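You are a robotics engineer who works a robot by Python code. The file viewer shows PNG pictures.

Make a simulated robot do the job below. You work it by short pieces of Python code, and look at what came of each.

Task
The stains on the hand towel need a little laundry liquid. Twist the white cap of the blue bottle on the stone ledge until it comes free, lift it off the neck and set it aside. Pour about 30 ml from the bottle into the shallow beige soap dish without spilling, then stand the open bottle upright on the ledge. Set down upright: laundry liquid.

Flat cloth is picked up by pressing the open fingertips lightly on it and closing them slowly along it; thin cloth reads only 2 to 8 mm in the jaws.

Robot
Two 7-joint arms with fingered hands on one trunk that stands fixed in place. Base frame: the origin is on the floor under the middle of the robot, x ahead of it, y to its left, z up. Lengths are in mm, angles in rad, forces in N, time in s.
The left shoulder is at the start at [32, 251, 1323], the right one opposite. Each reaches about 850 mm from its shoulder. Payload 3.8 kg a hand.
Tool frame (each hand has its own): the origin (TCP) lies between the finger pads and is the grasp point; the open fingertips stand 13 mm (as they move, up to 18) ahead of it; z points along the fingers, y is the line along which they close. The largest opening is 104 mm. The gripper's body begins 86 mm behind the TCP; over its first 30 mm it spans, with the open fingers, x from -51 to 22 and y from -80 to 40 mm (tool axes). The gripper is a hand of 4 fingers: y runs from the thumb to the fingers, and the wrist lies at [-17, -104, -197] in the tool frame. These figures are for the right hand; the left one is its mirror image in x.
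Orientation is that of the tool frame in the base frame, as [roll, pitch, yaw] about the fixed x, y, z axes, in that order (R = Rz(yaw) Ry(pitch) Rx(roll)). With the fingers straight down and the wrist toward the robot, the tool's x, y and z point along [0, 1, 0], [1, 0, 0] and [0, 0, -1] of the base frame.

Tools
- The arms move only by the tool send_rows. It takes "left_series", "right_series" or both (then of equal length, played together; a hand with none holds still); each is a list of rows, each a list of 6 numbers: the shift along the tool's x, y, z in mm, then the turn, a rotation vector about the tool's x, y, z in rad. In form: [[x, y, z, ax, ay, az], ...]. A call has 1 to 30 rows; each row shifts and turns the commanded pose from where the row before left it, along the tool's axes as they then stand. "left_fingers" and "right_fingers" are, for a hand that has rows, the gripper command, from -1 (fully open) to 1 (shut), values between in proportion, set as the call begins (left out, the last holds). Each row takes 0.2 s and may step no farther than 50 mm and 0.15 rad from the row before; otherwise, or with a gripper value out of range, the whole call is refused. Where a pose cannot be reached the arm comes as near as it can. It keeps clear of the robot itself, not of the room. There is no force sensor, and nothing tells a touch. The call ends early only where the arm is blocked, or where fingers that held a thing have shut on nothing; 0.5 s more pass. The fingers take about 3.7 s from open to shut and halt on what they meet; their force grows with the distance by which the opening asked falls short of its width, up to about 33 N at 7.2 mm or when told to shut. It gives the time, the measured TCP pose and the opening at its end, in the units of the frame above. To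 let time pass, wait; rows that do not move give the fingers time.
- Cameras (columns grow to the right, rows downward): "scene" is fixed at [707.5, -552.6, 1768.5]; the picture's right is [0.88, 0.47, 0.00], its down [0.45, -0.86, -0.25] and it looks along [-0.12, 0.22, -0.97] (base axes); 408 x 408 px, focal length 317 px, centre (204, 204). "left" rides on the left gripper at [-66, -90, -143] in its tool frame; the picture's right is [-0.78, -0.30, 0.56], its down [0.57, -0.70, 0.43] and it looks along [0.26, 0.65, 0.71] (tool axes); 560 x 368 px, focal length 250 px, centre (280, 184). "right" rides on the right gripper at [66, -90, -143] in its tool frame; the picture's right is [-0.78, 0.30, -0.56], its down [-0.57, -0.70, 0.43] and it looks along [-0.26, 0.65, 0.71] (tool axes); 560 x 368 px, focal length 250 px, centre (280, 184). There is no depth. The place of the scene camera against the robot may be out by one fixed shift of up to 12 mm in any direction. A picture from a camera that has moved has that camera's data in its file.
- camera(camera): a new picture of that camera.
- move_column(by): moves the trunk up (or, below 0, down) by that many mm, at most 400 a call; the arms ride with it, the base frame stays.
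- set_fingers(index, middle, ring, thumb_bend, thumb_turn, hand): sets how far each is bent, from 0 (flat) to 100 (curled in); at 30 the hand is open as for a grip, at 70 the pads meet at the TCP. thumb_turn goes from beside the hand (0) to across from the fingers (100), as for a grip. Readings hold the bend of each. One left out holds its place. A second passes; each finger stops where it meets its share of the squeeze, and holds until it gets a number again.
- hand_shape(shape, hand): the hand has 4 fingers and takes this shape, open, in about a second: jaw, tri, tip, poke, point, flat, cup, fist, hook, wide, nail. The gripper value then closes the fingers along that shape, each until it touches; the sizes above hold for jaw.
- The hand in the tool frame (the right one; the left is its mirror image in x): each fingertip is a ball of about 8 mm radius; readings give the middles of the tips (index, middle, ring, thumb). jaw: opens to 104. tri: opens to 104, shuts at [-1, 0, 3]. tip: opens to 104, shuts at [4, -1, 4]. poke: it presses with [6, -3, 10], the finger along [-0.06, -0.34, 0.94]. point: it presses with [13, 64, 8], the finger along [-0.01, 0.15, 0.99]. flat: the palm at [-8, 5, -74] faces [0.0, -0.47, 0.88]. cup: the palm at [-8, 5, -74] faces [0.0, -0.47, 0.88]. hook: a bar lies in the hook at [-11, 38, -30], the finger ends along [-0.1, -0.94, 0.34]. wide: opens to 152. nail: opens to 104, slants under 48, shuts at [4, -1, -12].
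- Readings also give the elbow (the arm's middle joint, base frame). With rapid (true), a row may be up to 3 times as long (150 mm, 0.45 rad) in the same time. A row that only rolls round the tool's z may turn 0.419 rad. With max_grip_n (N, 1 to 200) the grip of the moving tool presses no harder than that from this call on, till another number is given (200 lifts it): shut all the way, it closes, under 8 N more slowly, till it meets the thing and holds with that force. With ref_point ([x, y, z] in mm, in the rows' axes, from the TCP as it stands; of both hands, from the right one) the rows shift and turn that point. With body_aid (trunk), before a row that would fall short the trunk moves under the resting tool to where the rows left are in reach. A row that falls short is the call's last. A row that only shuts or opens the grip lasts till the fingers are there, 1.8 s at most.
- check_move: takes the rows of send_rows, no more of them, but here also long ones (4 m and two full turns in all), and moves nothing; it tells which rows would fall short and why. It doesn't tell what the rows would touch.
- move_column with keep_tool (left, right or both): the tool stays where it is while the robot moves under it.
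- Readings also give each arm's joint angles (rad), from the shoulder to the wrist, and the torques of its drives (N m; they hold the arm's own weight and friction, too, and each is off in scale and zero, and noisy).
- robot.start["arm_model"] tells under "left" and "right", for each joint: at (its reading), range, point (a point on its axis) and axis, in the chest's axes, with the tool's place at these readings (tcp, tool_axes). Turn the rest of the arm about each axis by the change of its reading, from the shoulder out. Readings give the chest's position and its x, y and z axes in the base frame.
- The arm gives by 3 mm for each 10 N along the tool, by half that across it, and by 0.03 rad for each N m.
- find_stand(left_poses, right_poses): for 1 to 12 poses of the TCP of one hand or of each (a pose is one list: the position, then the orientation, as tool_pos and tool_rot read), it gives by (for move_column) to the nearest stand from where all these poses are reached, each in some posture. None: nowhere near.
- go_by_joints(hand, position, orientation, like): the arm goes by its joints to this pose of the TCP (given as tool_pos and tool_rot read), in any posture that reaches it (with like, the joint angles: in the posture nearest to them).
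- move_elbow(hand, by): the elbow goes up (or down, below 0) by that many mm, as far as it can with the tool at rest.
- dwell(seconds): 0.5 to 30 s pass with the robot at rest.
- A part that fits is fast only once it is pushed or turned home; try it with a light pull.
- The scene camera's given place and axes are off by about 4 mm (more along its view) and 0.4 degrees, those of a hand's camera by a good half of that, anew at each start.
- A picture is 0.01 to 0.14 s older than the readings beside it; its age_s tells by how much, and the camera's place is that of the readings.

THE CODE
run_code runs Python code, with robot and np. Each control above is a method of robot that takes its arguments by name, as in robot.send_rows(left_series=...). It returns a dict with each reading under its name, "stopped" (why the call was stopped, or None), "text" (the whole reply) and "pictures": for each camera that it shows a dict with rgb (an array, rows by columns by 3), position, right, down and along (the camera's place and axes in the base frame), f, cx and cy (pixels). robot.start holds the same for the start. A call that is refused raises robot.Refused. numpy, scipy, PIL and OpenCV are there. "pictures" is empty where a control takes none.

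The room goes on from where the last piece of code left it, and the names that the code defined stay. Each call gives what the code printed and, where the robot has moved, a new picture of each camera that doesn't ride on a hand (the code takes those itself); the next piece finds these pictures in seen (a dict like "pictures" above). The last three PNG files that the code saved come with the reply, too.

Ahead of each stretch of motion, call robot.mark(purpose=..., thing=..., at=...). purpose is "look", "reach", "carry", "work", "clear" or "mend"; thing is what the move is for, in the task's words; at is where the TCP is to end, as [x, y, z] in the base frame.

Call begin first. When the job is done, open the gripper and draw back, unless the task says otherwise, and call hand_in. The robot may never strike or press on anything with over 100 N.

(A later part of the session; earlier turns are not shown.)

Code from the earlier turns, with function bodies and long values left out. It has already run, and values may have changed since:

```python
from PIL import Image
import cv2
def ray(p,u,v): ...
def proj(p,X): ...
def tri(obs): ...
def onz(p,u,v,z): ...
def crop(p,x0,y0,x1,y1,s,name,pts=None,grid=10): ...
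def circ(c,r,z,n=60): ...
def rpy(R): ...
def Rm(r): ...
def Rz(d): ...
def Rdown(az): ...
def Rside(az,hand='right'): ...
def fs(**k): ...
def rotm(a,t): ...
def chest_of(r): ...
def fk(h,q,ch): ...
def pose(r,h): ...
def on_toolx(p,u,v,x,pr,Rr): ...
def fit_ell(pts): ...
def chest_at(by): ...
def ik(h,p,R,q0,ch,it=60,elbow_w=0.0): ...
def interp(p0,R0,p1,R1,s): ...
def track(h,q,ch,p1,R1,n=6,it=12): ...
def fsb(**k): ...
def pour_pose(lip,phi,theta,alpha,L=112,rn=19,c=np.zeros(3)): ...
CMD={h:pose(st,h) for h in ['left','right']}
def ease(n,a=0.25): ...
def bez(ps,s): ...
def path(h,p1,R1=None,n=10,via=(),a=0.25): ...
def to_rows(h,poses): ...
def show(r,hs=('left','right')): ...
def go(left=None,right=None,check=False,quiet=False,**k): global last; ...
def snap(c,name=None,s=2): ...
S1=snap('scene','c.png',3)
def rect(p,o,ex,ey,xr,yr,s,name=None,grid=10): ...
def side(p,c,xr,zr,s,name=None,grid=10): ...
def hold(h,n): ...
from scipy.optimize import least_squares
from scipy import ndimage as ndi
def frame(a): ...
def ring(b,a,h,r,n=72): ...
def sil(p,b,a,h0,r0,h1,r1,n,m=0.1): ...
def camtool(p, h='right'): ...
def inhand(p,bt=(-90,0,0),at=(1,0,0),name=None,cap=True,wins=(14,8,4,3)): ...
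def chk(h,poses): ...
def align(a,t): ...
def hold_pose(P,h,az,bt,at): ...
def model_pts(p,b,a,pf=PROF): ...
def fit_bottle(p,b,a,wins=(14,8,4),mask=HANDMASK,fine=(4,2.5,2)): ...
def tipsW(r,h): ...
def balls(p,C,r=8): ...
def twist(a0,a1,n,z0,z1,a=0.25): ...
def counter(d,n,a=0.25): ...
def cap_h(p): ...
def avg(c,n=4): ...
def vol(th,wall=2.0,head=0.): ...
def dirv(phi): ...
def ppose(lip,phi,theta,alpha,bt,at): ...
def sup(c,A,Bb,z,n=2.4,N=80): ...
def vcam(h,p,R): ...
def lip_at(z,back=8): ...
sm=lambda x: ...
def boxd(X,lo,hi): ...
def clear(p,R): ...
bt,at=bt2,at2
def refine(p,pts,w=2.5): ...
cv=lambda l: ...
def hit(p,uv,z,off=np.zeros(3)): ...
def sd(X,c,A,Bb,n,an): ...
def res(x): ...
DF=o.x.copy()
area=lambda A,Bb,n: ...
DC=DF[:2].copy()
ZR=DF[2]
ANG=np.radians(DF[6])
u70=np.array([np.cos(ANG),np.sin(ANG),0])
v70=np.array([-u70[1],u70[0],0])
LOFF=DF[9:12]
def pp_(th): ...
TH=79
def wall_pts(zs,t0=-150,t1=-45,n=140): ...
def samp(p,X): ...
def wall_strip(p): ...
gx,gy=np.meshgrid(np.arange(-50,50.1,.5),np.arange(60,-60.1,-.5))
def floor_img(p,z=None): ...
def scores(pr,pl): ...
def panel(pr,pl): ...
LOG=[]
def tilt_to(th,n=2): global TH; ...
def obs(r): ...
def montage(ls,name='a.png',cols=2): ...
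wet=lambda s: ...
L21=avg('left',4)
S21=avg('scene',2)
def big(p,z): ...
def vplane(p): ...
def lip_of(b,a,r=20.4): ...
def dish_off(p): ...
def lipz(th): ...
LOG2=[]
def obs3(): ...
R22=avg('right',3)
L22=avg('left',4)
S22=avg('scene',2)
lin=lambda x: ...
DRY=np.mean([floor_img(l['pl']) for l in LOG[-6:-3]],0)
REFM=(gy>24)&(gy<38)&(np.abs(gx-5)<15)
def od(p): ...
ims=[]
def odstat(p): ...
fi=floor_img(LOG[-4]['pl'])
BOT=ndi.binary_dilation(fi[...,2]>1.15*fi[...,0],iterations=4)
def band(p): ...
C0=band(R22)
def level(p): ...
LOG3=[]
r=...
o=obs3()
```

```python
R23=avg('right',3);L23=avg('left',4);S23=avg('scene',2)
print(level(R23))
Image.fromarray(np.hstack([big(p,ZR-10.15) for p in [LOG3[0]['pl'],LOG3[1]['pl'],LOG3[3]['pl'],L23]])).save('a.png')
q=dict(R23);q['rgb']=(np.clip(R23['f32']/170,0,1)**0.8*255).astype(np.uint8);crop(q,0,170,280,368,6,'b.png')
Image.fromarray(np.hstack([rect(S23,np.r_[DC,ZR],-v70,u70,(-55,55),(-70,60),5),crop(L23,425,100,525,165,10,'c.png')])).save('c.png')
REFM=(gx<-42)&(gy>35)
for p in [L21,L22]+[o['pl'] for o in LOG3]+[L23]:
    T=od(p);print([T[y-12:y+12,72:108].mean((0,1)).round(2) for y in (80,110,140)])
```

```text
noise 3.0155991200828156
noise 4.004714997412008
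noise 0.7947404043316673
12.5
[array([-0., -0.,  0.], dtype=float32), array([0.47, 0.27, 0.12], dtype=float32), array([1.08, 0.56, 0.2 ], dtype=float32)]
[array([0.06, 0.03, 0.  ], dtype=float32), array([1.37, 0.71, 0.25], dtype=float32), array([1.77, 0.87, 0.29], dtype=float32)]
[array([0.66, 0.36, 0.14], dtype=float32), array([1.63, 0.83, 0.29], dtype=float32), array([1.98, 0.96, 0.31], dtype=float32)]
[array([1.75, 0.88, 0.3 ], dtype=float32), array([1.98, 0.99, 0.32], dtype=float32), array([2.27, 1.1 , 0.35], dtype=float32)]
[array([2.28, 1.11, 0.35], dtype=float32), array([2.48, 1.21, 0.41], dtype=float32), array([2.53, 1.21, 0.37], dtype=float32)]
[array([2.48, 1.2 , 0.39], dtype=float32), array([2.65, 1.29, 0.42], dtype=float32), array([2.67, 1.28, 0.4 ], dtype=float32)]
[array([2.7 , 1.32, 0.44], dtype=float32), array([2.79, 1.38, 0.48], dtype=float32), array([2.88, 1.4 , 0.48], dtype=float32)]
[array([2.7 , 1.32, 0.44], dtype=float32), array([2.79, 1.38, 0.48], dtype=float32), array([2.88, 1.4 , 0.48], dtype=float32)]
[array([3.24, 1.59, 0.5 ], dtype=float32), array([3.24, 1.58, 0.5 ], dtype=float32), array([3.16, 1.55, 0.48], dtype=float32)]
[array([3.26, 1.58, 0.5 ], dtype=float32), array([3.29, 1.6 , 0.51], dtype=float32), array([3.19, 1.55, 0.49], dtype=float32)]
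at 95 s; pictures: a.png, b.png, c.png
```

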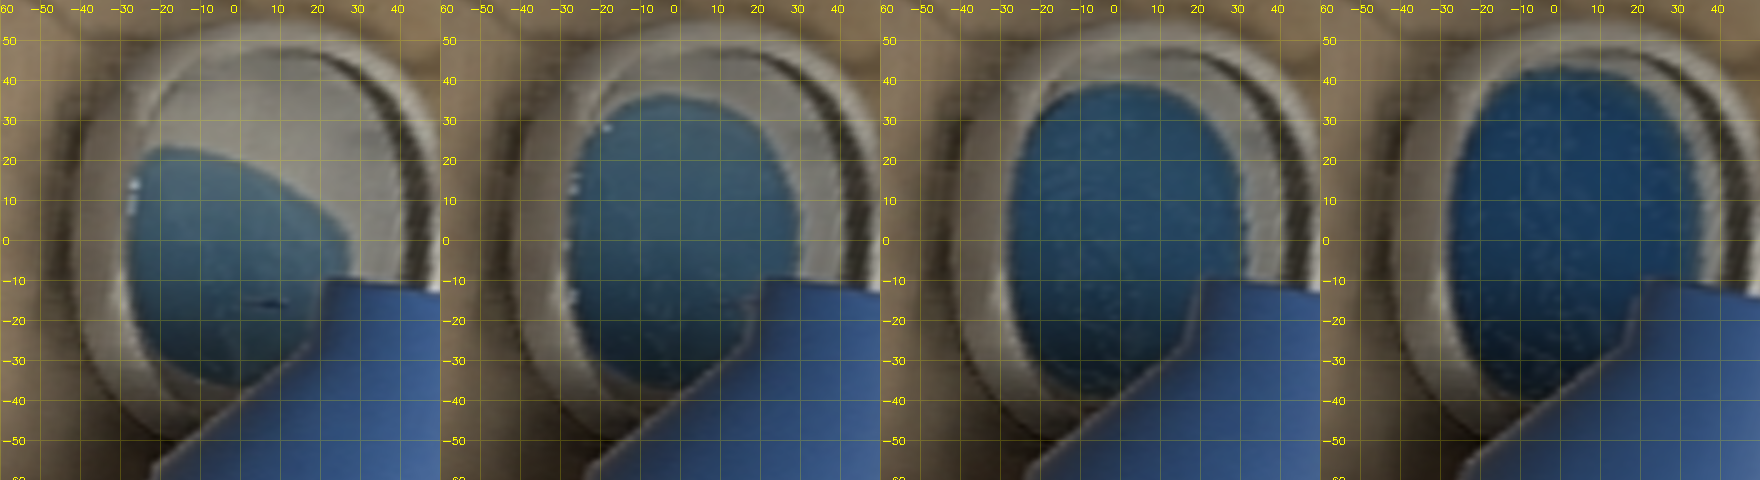

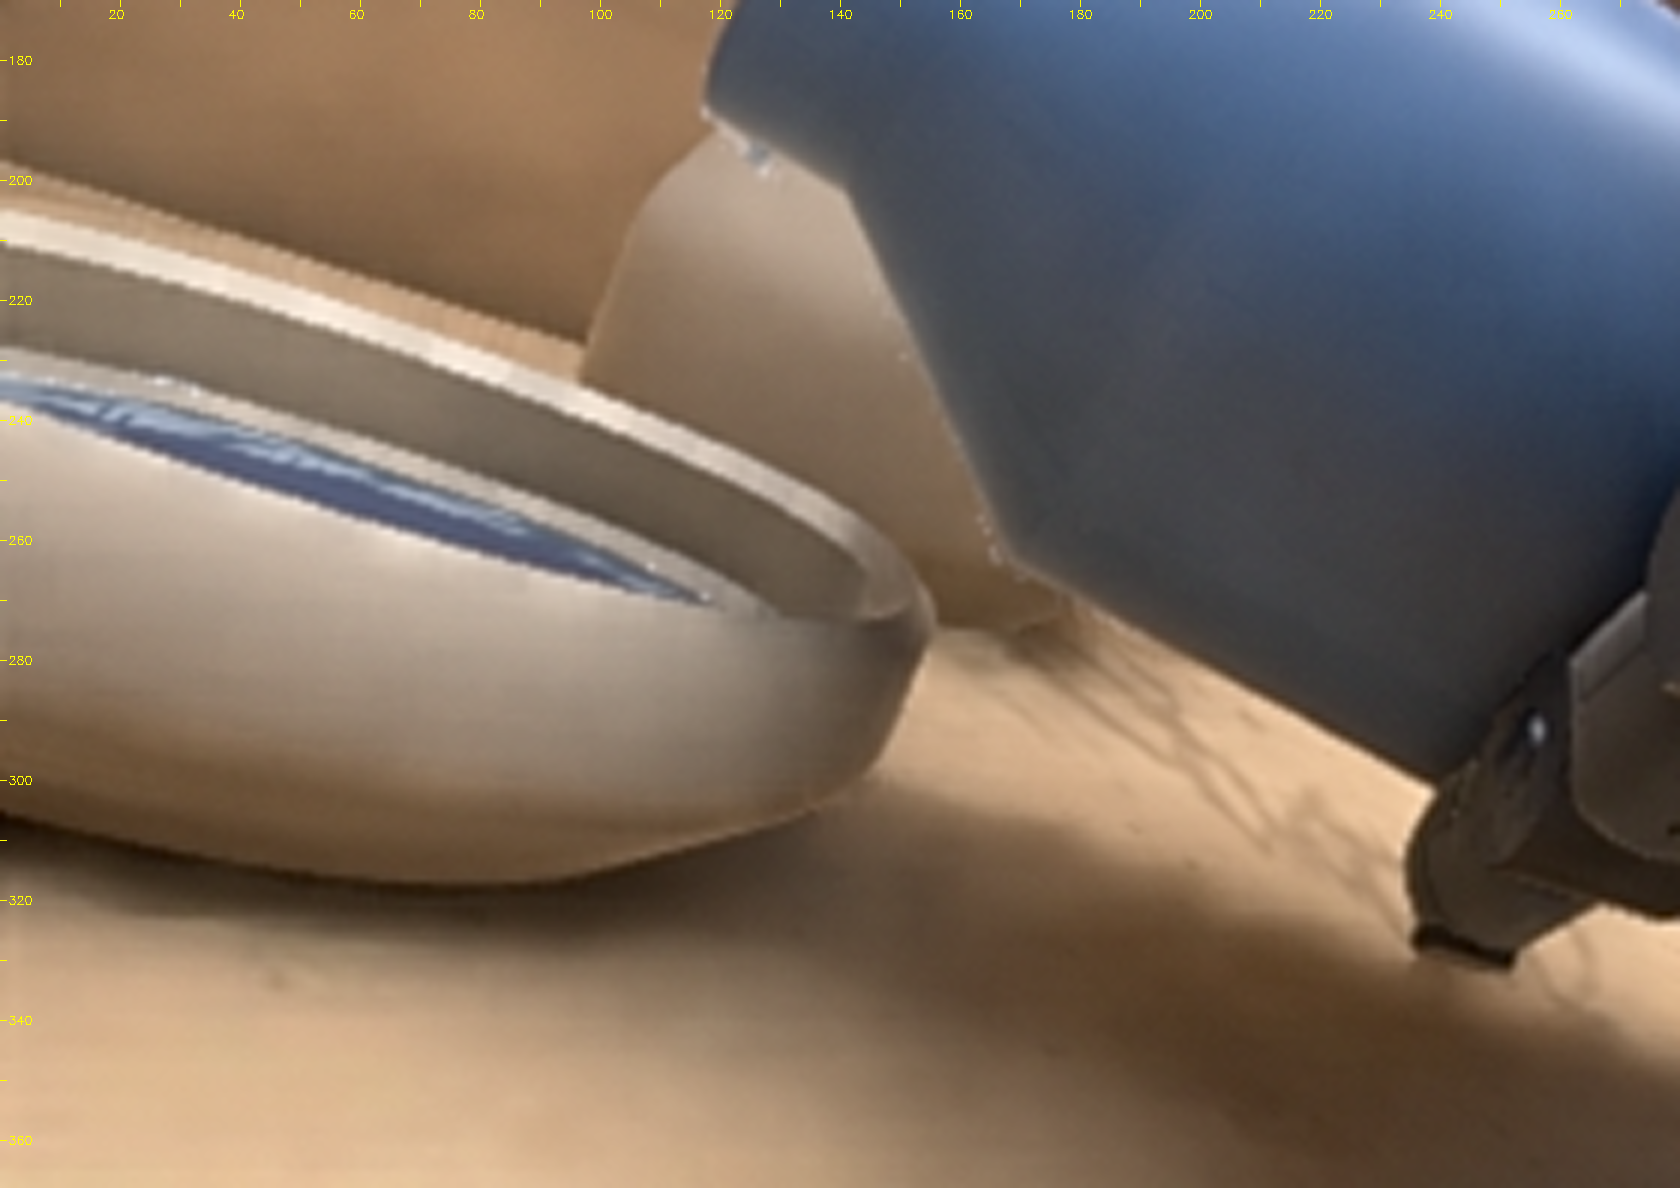

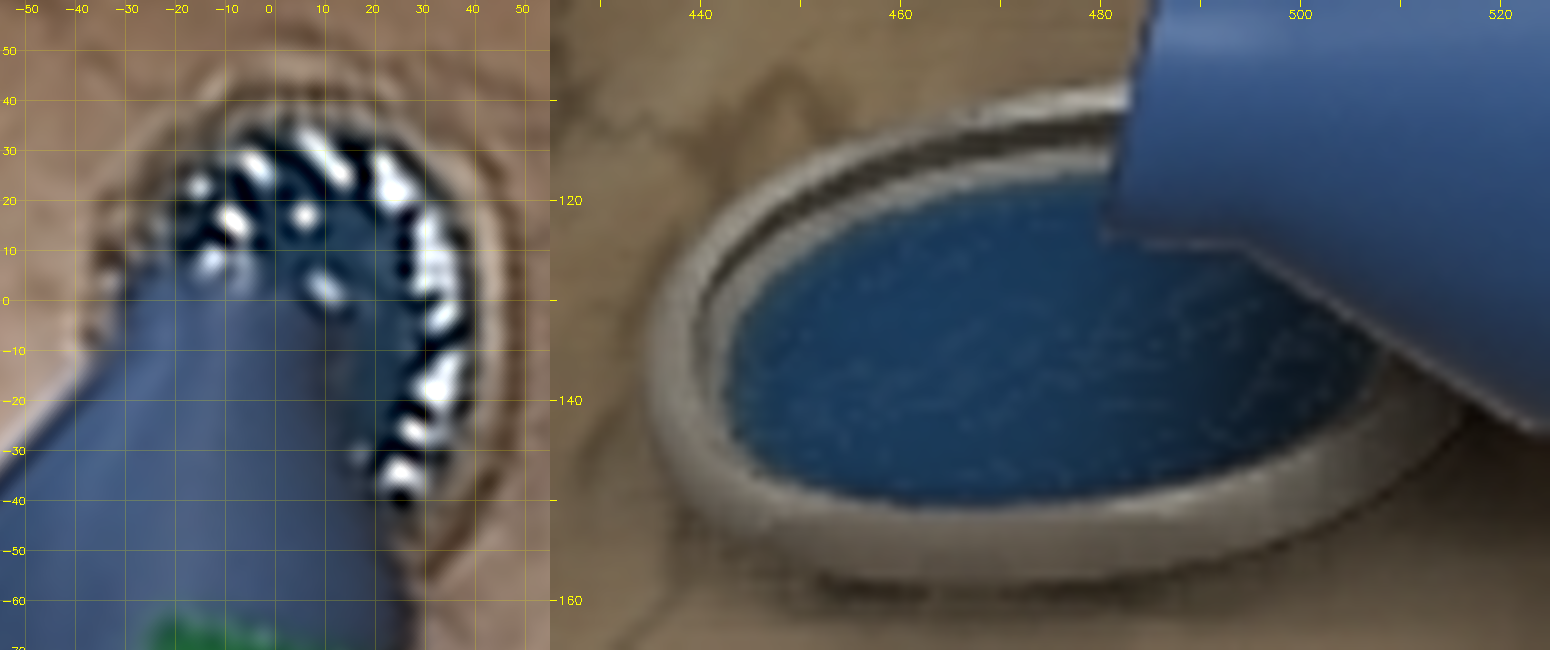

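```python
# left camera offset for the present pose
Ld=dict(LOG[-4]['pl']);Ld['f32']=np.mean([l['pl']['rgb'].astype(float) for l in LOG[-6:-3]],0)
e1=refine(Ld,proj(Ld,wall_pts([ZR],-90,-25,12)[0]-LOFF)+[-.3,-1.2],1.2);e2=refine(Ld,proj(Ld,wall_pts([ZR-10.15],-90,-35,10)[0]-LOFF)+[-.5,-1.9],1.2)
e3=np.array([(442.5,143),(447,147.6),(455,150.3),(465,151.2),(475,150.8),(485,149.5),(495,146.8),(503,142.8)])
f=lambda d:np.r_[sd(hit(Ld,e1,ZR,np.r_[d,LOFF[2]]),DC,*DF[3:6],ANG),sd(hit(Ld,e2,ZR-10.15,np.r_[d,LOFF[2]]),DC,DF[3]+1.31,DF[4]+1.31,DF[5],ANG),sd(hit(Ld,e3,ZR,np.r_[d,LOFF[2]]),DC,*DF[3:6],ANG)]
o=least_squares(f,LOFF[:2]);LO2=np.r_[o.x,LOFF[2]];print(LO2,LOFF,np.std(o.fun))
def outline(p,c,angs,rmax=45):
    im=ndi.gaussian_filter(p.get('f32',p['rgb']).astype(float),(.5,.5,0))[...,0]/ndi.gaussian_filter(Ld['f32'],(.5,.5,0))[...,0];im/=np.median(im[150:165,425:440]);out=[]
    for t in np.radians(angs):
        s=np.arange(0,rmax,.1);Q=np.array(c)+s[:,None]*[np.cos(t),np.sin(t)*.55]
        g=ndi.gaussian_filter1d(ndi.map_coordinates(im,[Q[:,1]-.5,Q[:,0]-.5],order=1),8,order=1);out.append(Q[g.argmax()])
    return np.array(out)
def r_edge(p):
    W=wall_strip(p)[:,60:115,0].mean(1);g=ndi.gaussian_filter1d(W,3,order=1);i=100+g[100:135].argmax();j=i+5+g[i+5:].argmin();return (i-20)/10,(j-20)/10
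for nm,pl,pr in [(o['t'],o['pl'],o['pr']) for o in LOG3[1:5]]+[('end',L23,R23)]:
    E=outline(pl,(475,136),list(range(170,276,7))+[0,6,12,18]);cr,lv=r_edge(pr);k=(pr['position'][2]+2-632)/212
    f=lambda x:np.r_[sd(hit(Ld,E,ZR-10.15-x[0],LO2),DC,x[1],x[2],DF[5],ANG),3*(x[0]+k*(DF[4]+1.31-x[2])-(lv-cr))]
    o=least_squares(f,[3,40,33],loss='soft_l1',f_scale=.5);print(nm,cr,lv,'d,A,B',o.x.round(2),round(area(o.x[1],o.x[2],DF[5])),np.std(o.fun).round(2))
# floor depth from the frozen puddle: left against scene
SOFF=-(5.2*-v70-6*u70)
E=outline(L22,(482,139),range(215,262,6),28)
dS=ndi.gaussian_filter(S22['f32'][...,0],.4)/ndi.gaussian_filter(S21['f32'][...,0],.4)
ims=[]
for z in [628,625,622,619]:
    X=hit(Ld,E,z,LO2);ims.append(crop(S22,236,204,252,224,24,'a.png',X-SOFF,grid=0))
Image.fromarray(np.hstack(ims)).save('a.png')
Image.fromarray(np.hstack([crop(p,224,190,262,230,20,'b.png',np.vstack([sup(DC,DF[3],DF[4],ZR),sup(DC,53.3,44,ZR-7)])-SOFF,grid=0) for p in [S1,S23]])).save('b.png')
off,e=dish_off(R23);eb=refine(R23,[(3,306),(20,310.5),(40,314.5),(60,317),(80,317.3),(95,316)],2)
o=least_squares(lambda x:sd(hit(R23,eb,x[0],off),DC,53.3*x[1],44*x[1],DF[5],ANG),[616,.65]);print('base ring',o.x,o.fun.round(2),off)
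```

```text
[-0.53705695 -6.42478834 -2.69797374] [ 2.30638546 -6.98935461 -2.69797374] 0.29473742577374334
84.9 9.8 16.1 d,A,B [ 4.18 35.36 29.39] 3461 3.85
86.9 9.8 15.5 d,A,B [ 3.79 38.24 30.41] 3873 3.12
88.9 9.8 14.4 d,A,B [ 2.78 38.78 30.39] 3925 3.06
89.4 9.8 13.9 d,A,B [ 2.61 40.02 32.58] 4342 0.33
end 9.7 11.9 d,A,B [ 0.77 41.97 33.24] 4646 0.46
base ring [617.96809814   0.73371256] [-0.06  0.02  0.2  -0.14 -0.06  0.05] [-0.91133094  1.20576512  0.74000448]
at 95 s; pictures: a.png, b.png
```

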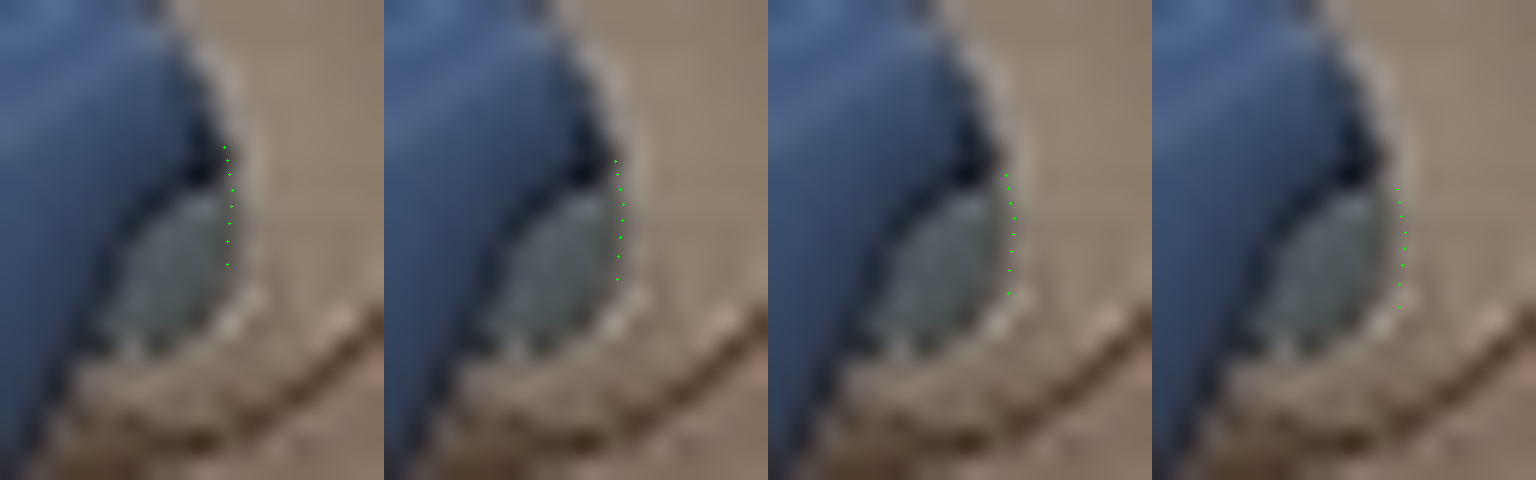

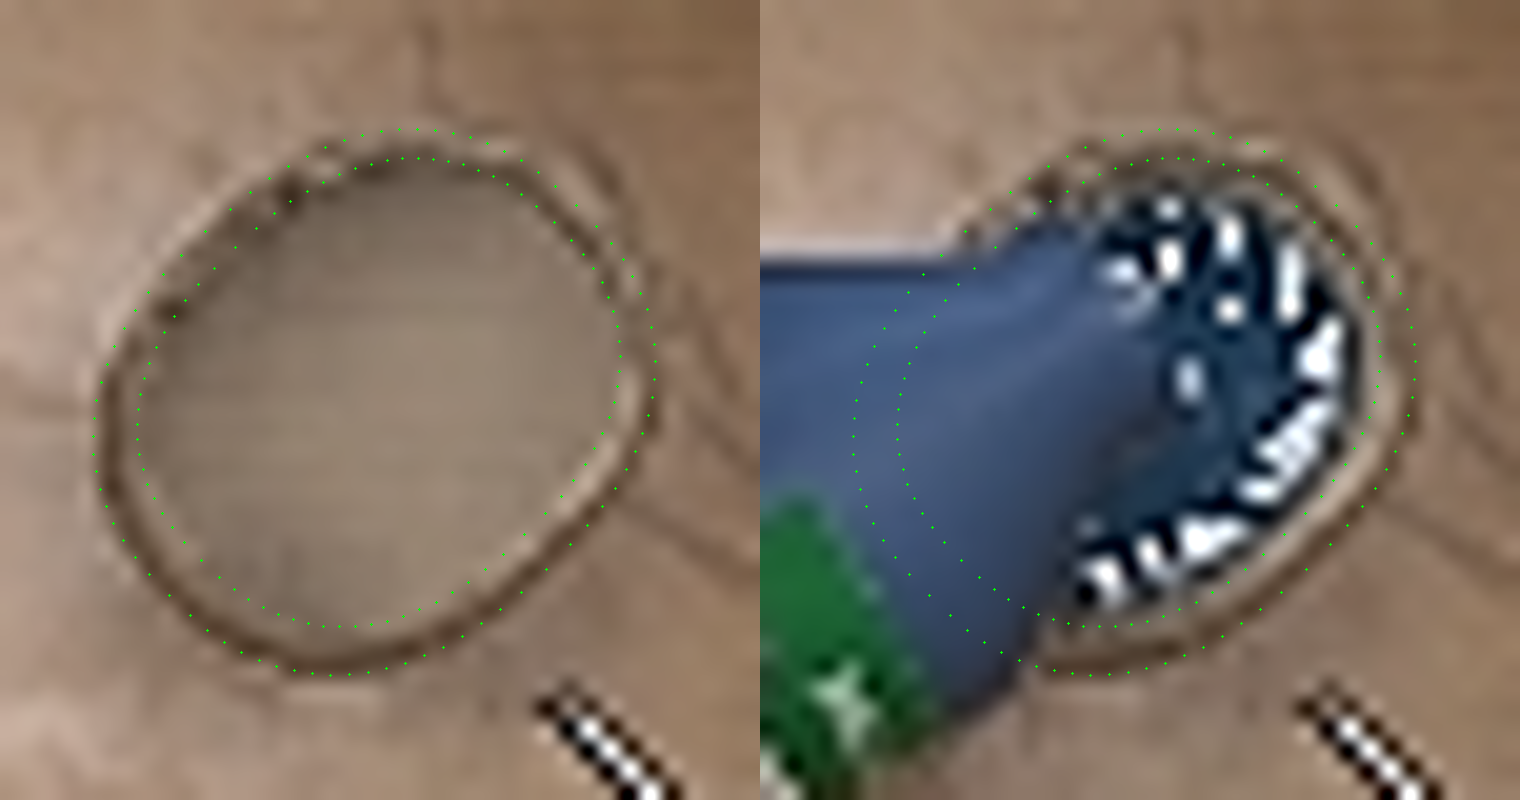

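```python
ths=list(np.linspace(TH,86.75,4)[1:])+list(np.linspace(86.75,86.95,9)[1:])+[85.1,83.2]
r=go(right=[pp_(t) for t in ths],quiet=True);TH=83.2;print(r['t'])
o=obs3();print(level(o['pr']))
R24=avg('right',3);L24=avg('left',4)
print(level(R24),r_edge(R24))
for p in [L23,o['pl'],L24]:
    T=od(p);print([T[y-12:y+12,72:108].mean((0,1)).round(2) for y in (80,110,140)])
E=outline(L24,(475,136),list(range(170,276,7))+[0,6,12,18]);cr,lv=r_edge(R24);k=(R24['position'][2]+2-632)/212
f=lambda x:np.r_[sd(hit(Ld,E,ZR-10.15-x[0],LO2),DC,x[1],x[2],DF[5],ANG),3*(x[0]+k*(DF[4]+1.31-x[2])-(lv-9.75))]
oo=least_squares(f,[1,42,34],loss='soft_l1',f_scale=.5);print(oo.x,area(oo.x[1],oo.x[2],DF[5]),np.std(oo.fun))
Image.fromarray(np.hstack([big(p,ZR-10.15) for p in [L23,L24]])).save('a.png')
q=dict(R24);q['rgb']=(np.clip(R24['f32']/170,0,1)**0.8*255).astype(np.uint8);crop(q,0,170,280,368,6,'b.png')
b,a,bt2,at2=inhand(R24,bt,at)
```

```text
98.3
12.1
noise 7.475001617494824
noise 0.8686011904761904
9.0 (np.float64(9.9), np.float64(11.5))
[array([3.26, 1.58, 0.5 ], dtype=float32), array([3.29, 1.6 , 0.51], dtype=float32), array([3.19, 1.55, 0.49], dtype=float32)]
[array([1.71, 1.34, 0.76], dtype=float32), array([1.74, 1.34, 0.77], dtype=float32), array([1.68, 1.29, 0.72], dtype=float32)]
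[array([1.73, 1.34, 0.76], dtype=float32), array([1.75, 1.35, 0.77], dtype=float32), array([1.69, 1.29, 0.72], dtype=float32)]
[-5.68463029 46.3925324  32.86295865] 5077.615868756412 3.9458347670461555
base [ 602.1 -425.   678.3] axis [0.4833 0.8687 0.1084] | tool: base [-98.5  -5.1  -2. ] axis [0.9979 0.0144 0.0631] at x=0 [ 0.  -3.7  4.2] 93 0.27
at 101 s; pictures: scene, a.png, b.png
```

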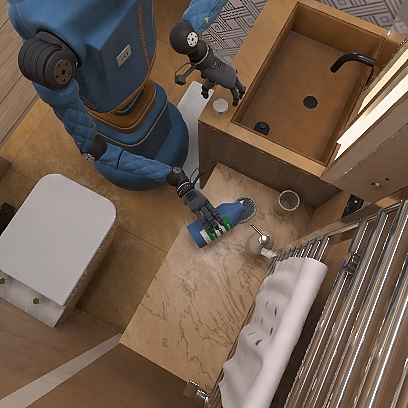

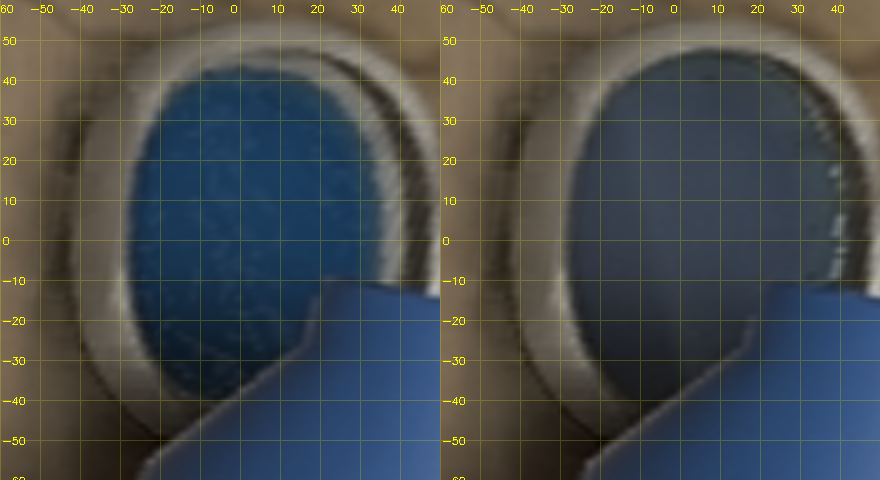

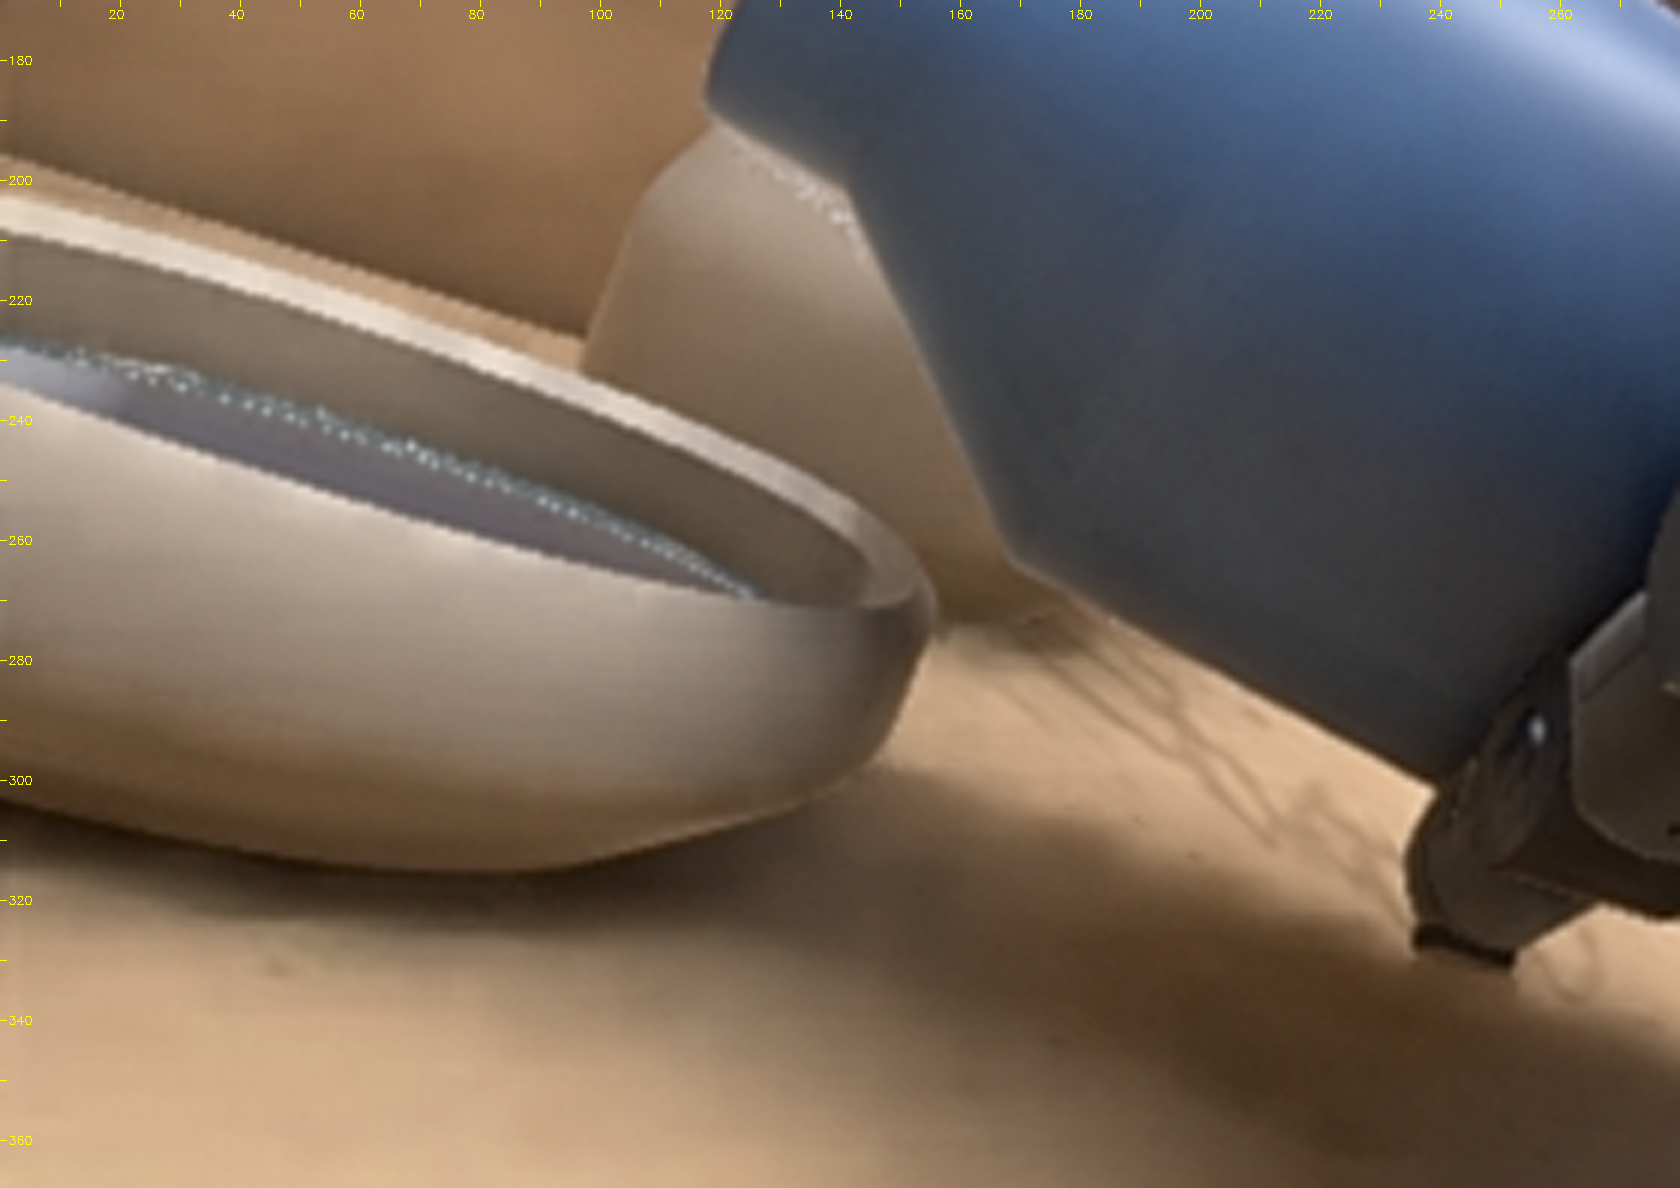

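```python
R25=avg('right',4);L25=avg('left',4);S25=avg('scene',2)
g=lambda x:(np.clip(x/140,0,1)**0.8*255).astype(np.uint8)
ims=[]
for p in [R22,R23,o['pr'],R25]:
    A=cv2.resize(g(wall_strip(p)),(420,760),interpolation=cv2.INTER_CUBIC)
    for mm in range(0,17):cv2.line(A,(0,80+mm*40),(10,80+mm*40),(255,255,0),1);cv2.putText(A,str(mm),(12,84+mm*40),0,.4,(255,255,0),1)
    ims.append(A)
Image.fromarray(np.hstack(ims)).save('a.png')
q=dict(L25);q['rgb']=g(L25['f32'])
Image.fromarray(np.hstack([crop(S25,224,190,262,229,20,'b.png',grid=0),crop(q,425,100,525,165,12,'c.png')])).save('b.png')
```

```text
noise 5.064219396997929
noise 5.610308294513458
noise 0.7945281462258106
at 101 s; pictures: a.png, c.png, b.png
```

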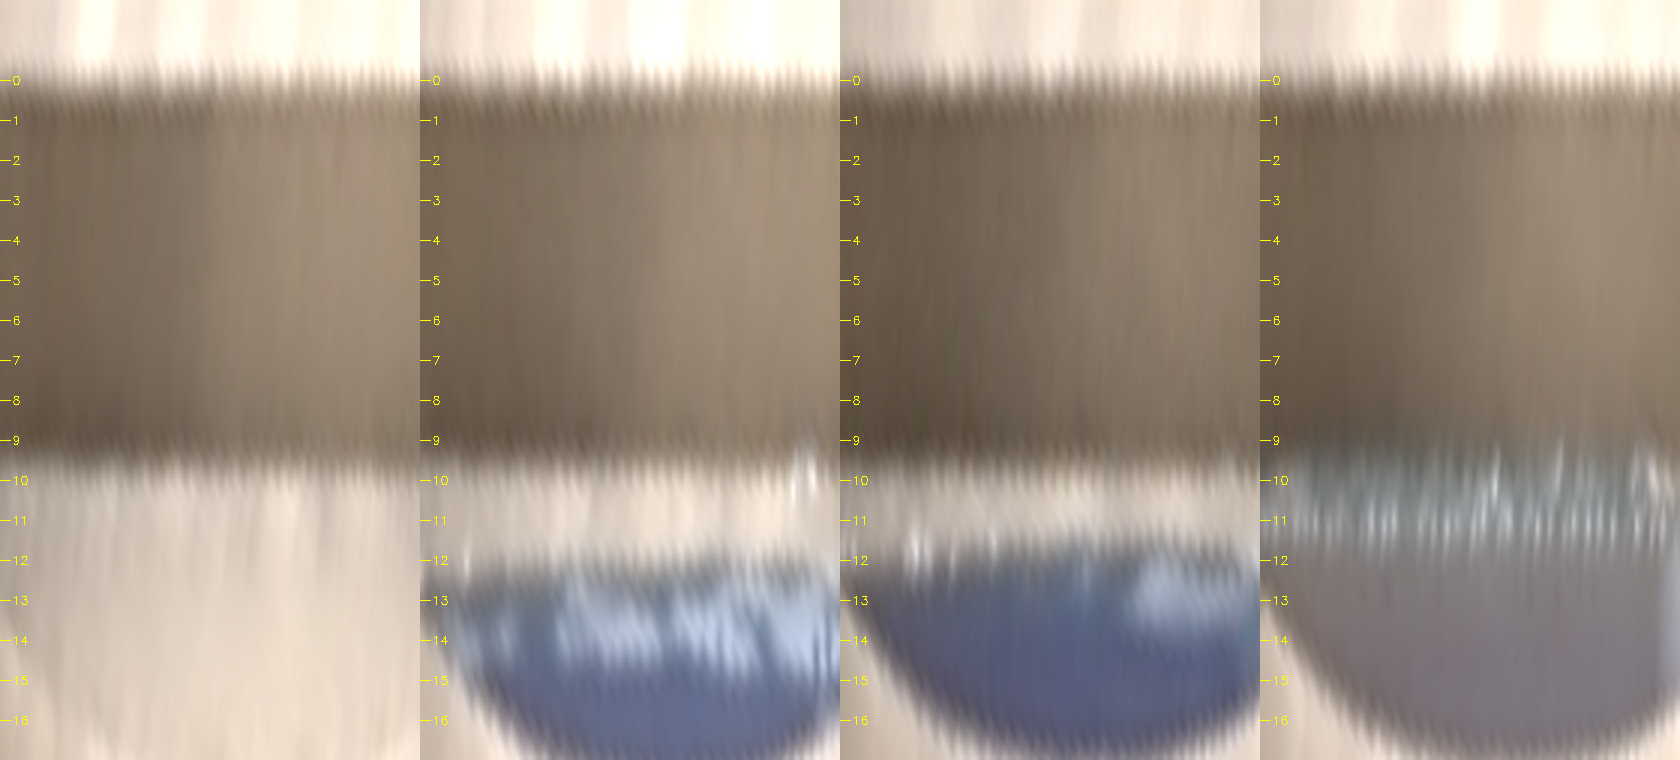

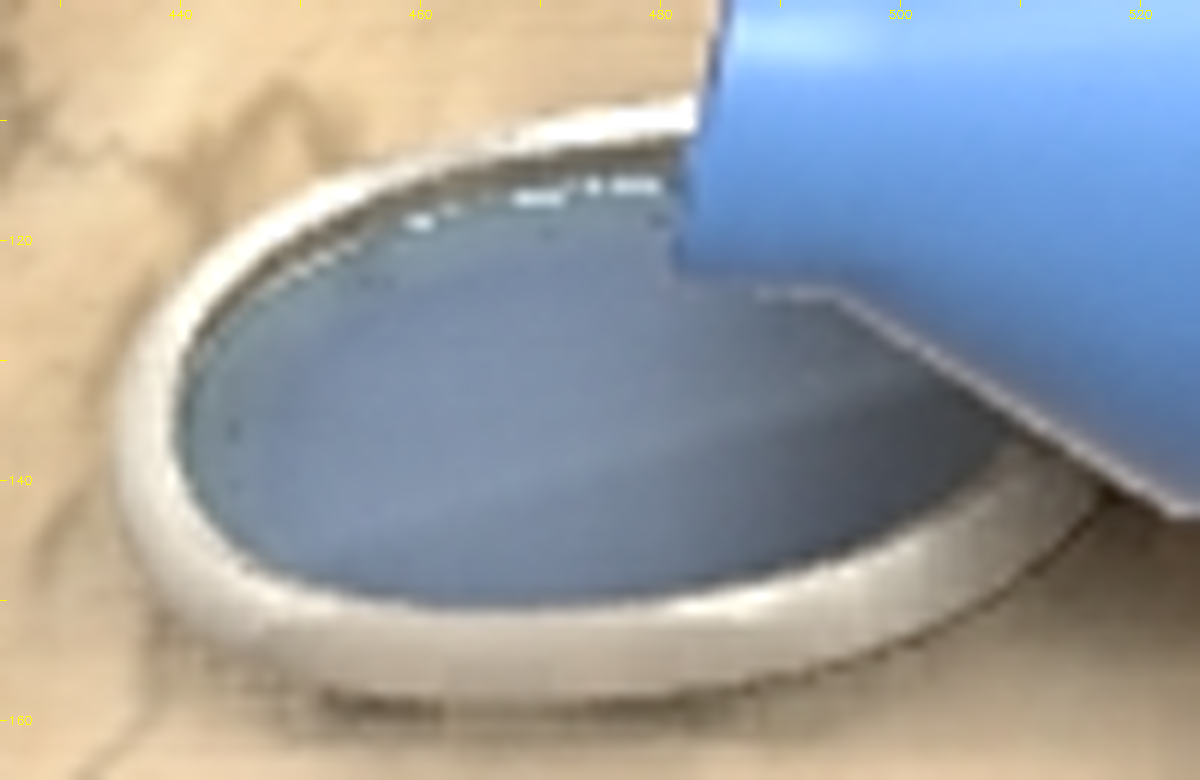

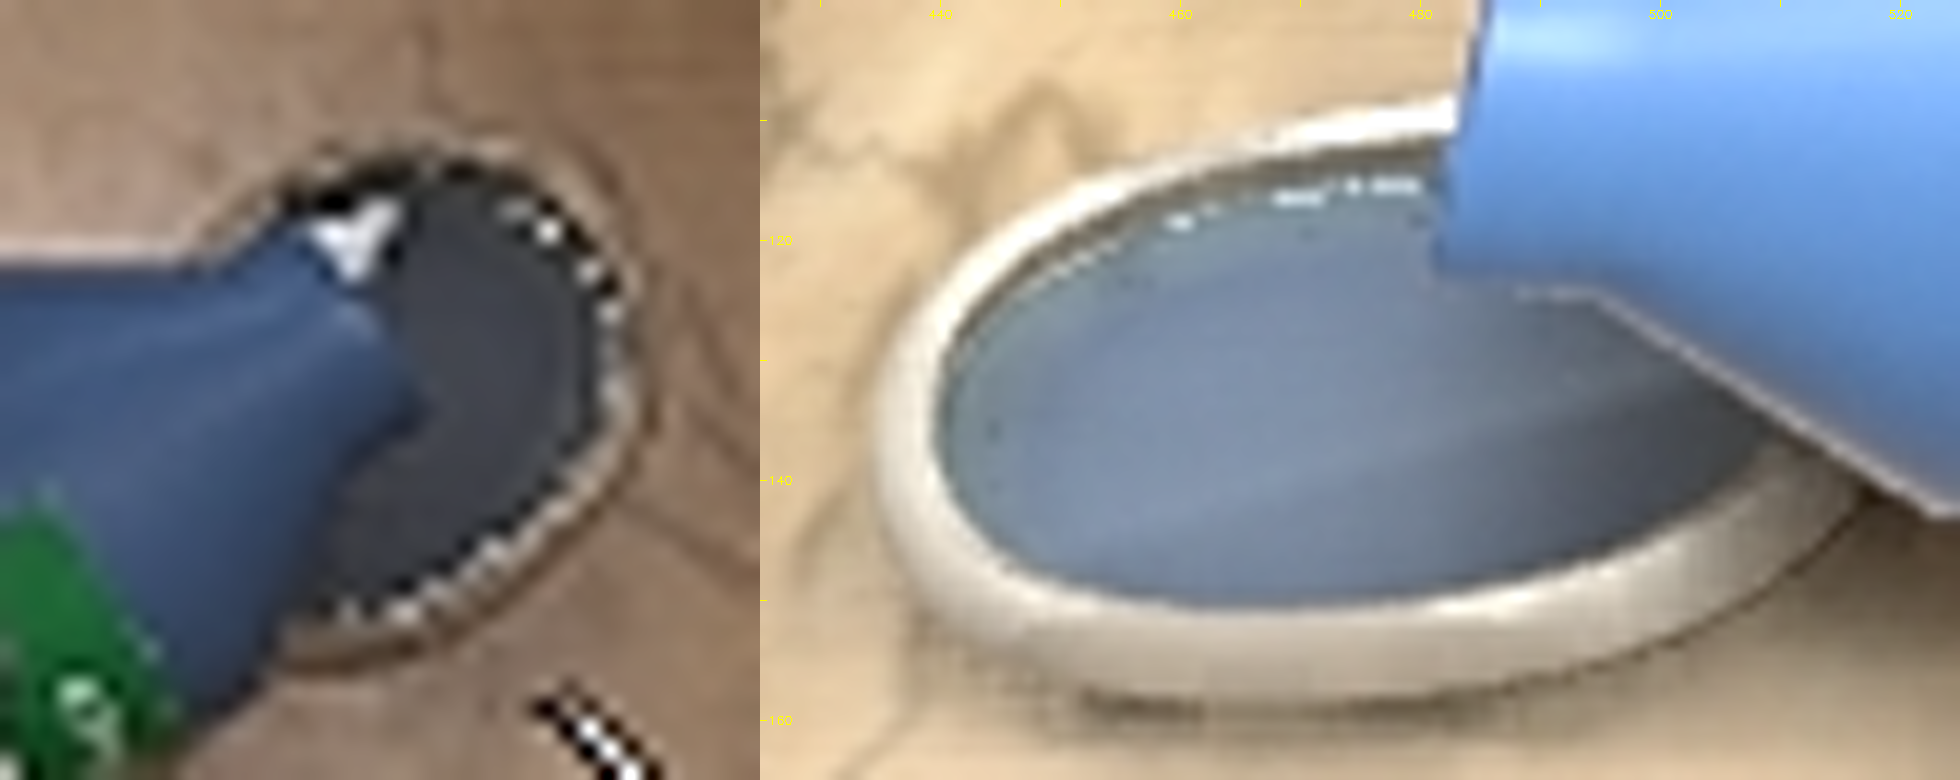

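```python
bt,at=bt2,at2
BD=np.array([611,-400,612.])
pF,RF=hold_pose(BD,0,5,bt,at)
robot.mark(purpose='carry',thing='open blue bottle',at=pF.round().tolist())
p0,R0=CMD['right'];n=20
pos=[x[0] for x in path('right',pF+[0,0,16],n=n,via=[[668,-318,745],[615,-398,765]],a=0.3)]
tt=np.linspace(0,1,n+1)[1:]
pR=[(p,interp(p0,R0,p0,RF,sm(t/0.9))[1]) for p,t in zip(pos,tt)]
cl=np.array([clear(p,R) for p,R in pR])
for (p,R),c in list(zip(pR,cl))[::2]:
    aa=R@at;print(p.round(),round(np.degrees(np.arccos(min(aa[2],1)))),c,(p+R@(bt+at*198)).round())
r=go(right=pR,check=True)
if 'fall short' not in r['text'] and cl.min()>=12:
    r=go(right=pR)
    R26=avg('right',2);b,a,bt2,at2=inhand(R26,bt,at,name='a.png',cap=False)
    L26=avg('left',3);crop(L26,400,40,560,260,5,'b.png')
```

```text
[ 648. -339.  699.] 83 [67. 27. 24. 35.] [ 699. -254.  706.]
[ 650. -337.  704.] 77 [66. 24. 34. 33.] [ 700. -253.  721.]
[ 652. -336.  716.] 68 [66. 22. 37. 32.] [ 699. -254.  749.]
[ 650. -342.  731.] 55 [78. 24. 54. 35.] [ 691. -268.  783.]
[ 643. -354.  741.] 42 [99. 24. 72. 45.] [ 676. -292.  812.]
[ 633. -368.  746.] 28 [125.  25.  77.  58.] [ 658. -323.  831.]
[ 623. -383.  746.] 16 [152.  26.  79.  72.] [ 639. -355.  841.]
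[ 614. -396.  741.] 6 [165.  26.  77.  84.] [ 623. -382.  839.]
[ 609. -402.  733.] 1 [172.  21.  75.  91.] [ 613. -397.  832.]
[ 607. -404.  727.] 0 [173.  17.  76.  94.] [ 611. -400.  827.]
right_series 20 8.8 0.122
every row is in reach
right fingertips at the last pose, as now bent (base frame): [[613.0, -444.0, 738.0], [615.0, -444.0, 716.0], [613.0, -446.0, 693.0], [603.0, -347.0, 725.0]]
t 105.3 stopped None chest [80.0, -1.6, 1071.7] [0.9792, 0.0002, -0.2029]
left [499.9 -41.  924.4] err [ 0.9  1.  -1.6] [-0.01  0.03 -0.05] w 72.6 [42.0, 42.0, 95.0, 43.0, 99.0]
   q [2.112, 0.056, -1.714, 1.813, 1.297, -1.67, 2.046] tq [15.35, 1.72, 6.89, -1.25, -0.57, -0.48, 0.18] elb [400.0, 238.5, 1170.1]
   tips [[-10.8, 44.2, 5.6], [10.6, 43.5, 3.6], [30.7, -7.4, -53.9], [0.1, -45.8, 2.9]]
right [ 606.5 -402.3  723.5] err [-0.6  1.8 -3. ] [-0.28  0.16  0.17] w 88.6 [43.0, 43.0, 43.0, 35.0, 99.0]
   q [0.148, 0.286, -0.117, 1.545, 1.609, 0.682, 0.279] tq [9.18, 3.85, 3.11, 8.61, -1.19, 0.62, 0.15] elb [106.9, -338.2, 760.4]
   tips [[10.8, 43.6, 3.5], [-10.5, 43.0, 3.7], [-33.1, 41.9, 1.1], [-1.2, -55.7, 1.7]]
noise 7.77500808747412
base [ 607.7 -401.4  627.6] axis [0.0149 0.0208 0.9997] | tool: base [-98.3  -3.9  -4.1] axis [0.997  0.0013 0.0773] at x=0 [ 0.  -3.8  3.5] 92 0.61
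noise 9.397470238095238
at 106 s; pictures: scene, a.png, b.png
```

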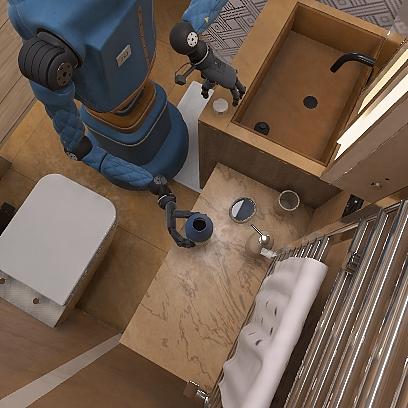

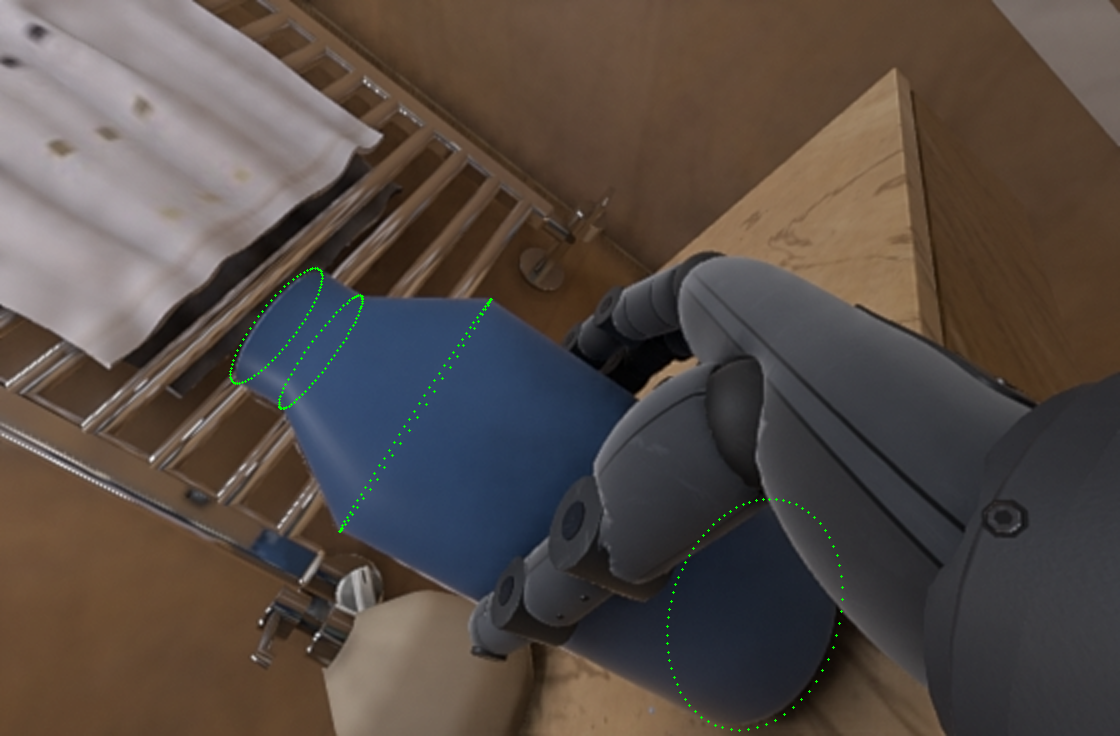

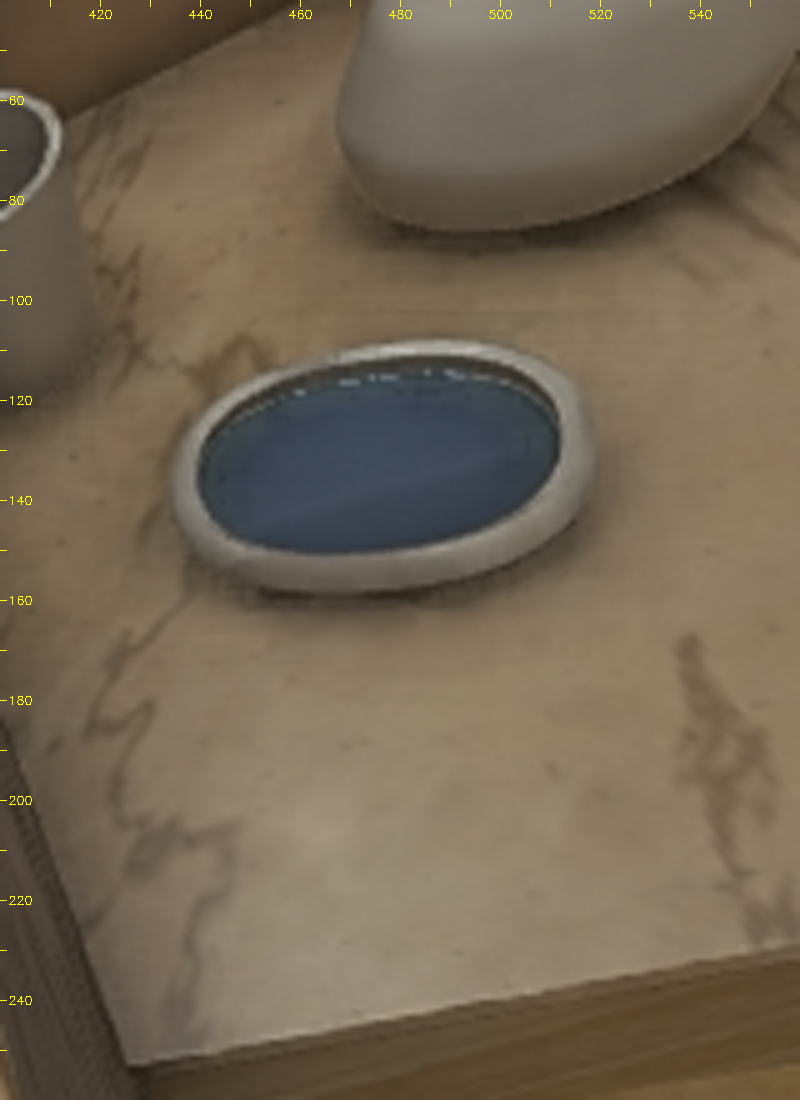

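```python
bt,at=bt2,at2
p0,R0=CMD['right']
r=go(right=path('right',p0-[0,0,16.5],align(a,[0,0,1])@R0,n=5,a=0.4))
R27=avg('right',2);b,a,bt2,at2=inhand(R27,bt,at,name='a.png',cap=False)
q=dict(R27);q['rgb']=g(R27['f32']);crop(q,250,270,440,368,7,'b.png')
```

```text
t 107.3 stopped None chest [79.0, -0.9, 1072.1] [0.9793, 0.0002, -0.2025]
left [499.6 -40.9 924.7] err [ 0.6  1.1 -1.3] [-0.01  0.03 -0.05] w 72.6 [42.0, 42.0, 95.0, 43.0, 99.0]
   q [2.112, 0.056, -1.714, 1.813, 1.297, -1.67, 2.046] tq [14.98, 1.72, 6.39, -1.61, -0.58, -0.37, 0.09] elb [401.2, 237.7, 1175.2]
   tips [[-10.8, 44.2, 5.6], [10.6, 43.5, 3.6], [30.7, -7.4, -53.9], [0.1, -45.8, 2.9]]
right [ 605.7 -404.2  710.8] err [-1.4 -0.1  0.8] [0.02 0.07 0.06] w 88.7 [43.0, 43.0, 43.0, 35.0, 98.0]
   q [0.162, 0.288, -0.138, 1.48, 1.555, 0.702, 0.387] tq [7.31, 2.65, 2.37, 6.39, -0.89, 0.42, 0.2] elb [112.7, -339.6, 755.5]
   tips [[10.8, 43.6, 3.5], [-10.5, 43.0, 3.7], [-33.1, 41.9, 1.1], [-0.4, -55.6, 3.0]]
noise 5.804171519151139
base [ 608.5 -398.7  613.5] axis [-0.0029 -0.0043  1.    ] | tool: base [-97.9  -3.8  -3.8] axis [0.9973 0.0017 0.0736] at x=0 [ 0.  -3.7  3.4] 93 0.64
at 108 s; pictures: scene, a.png, b.png
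```

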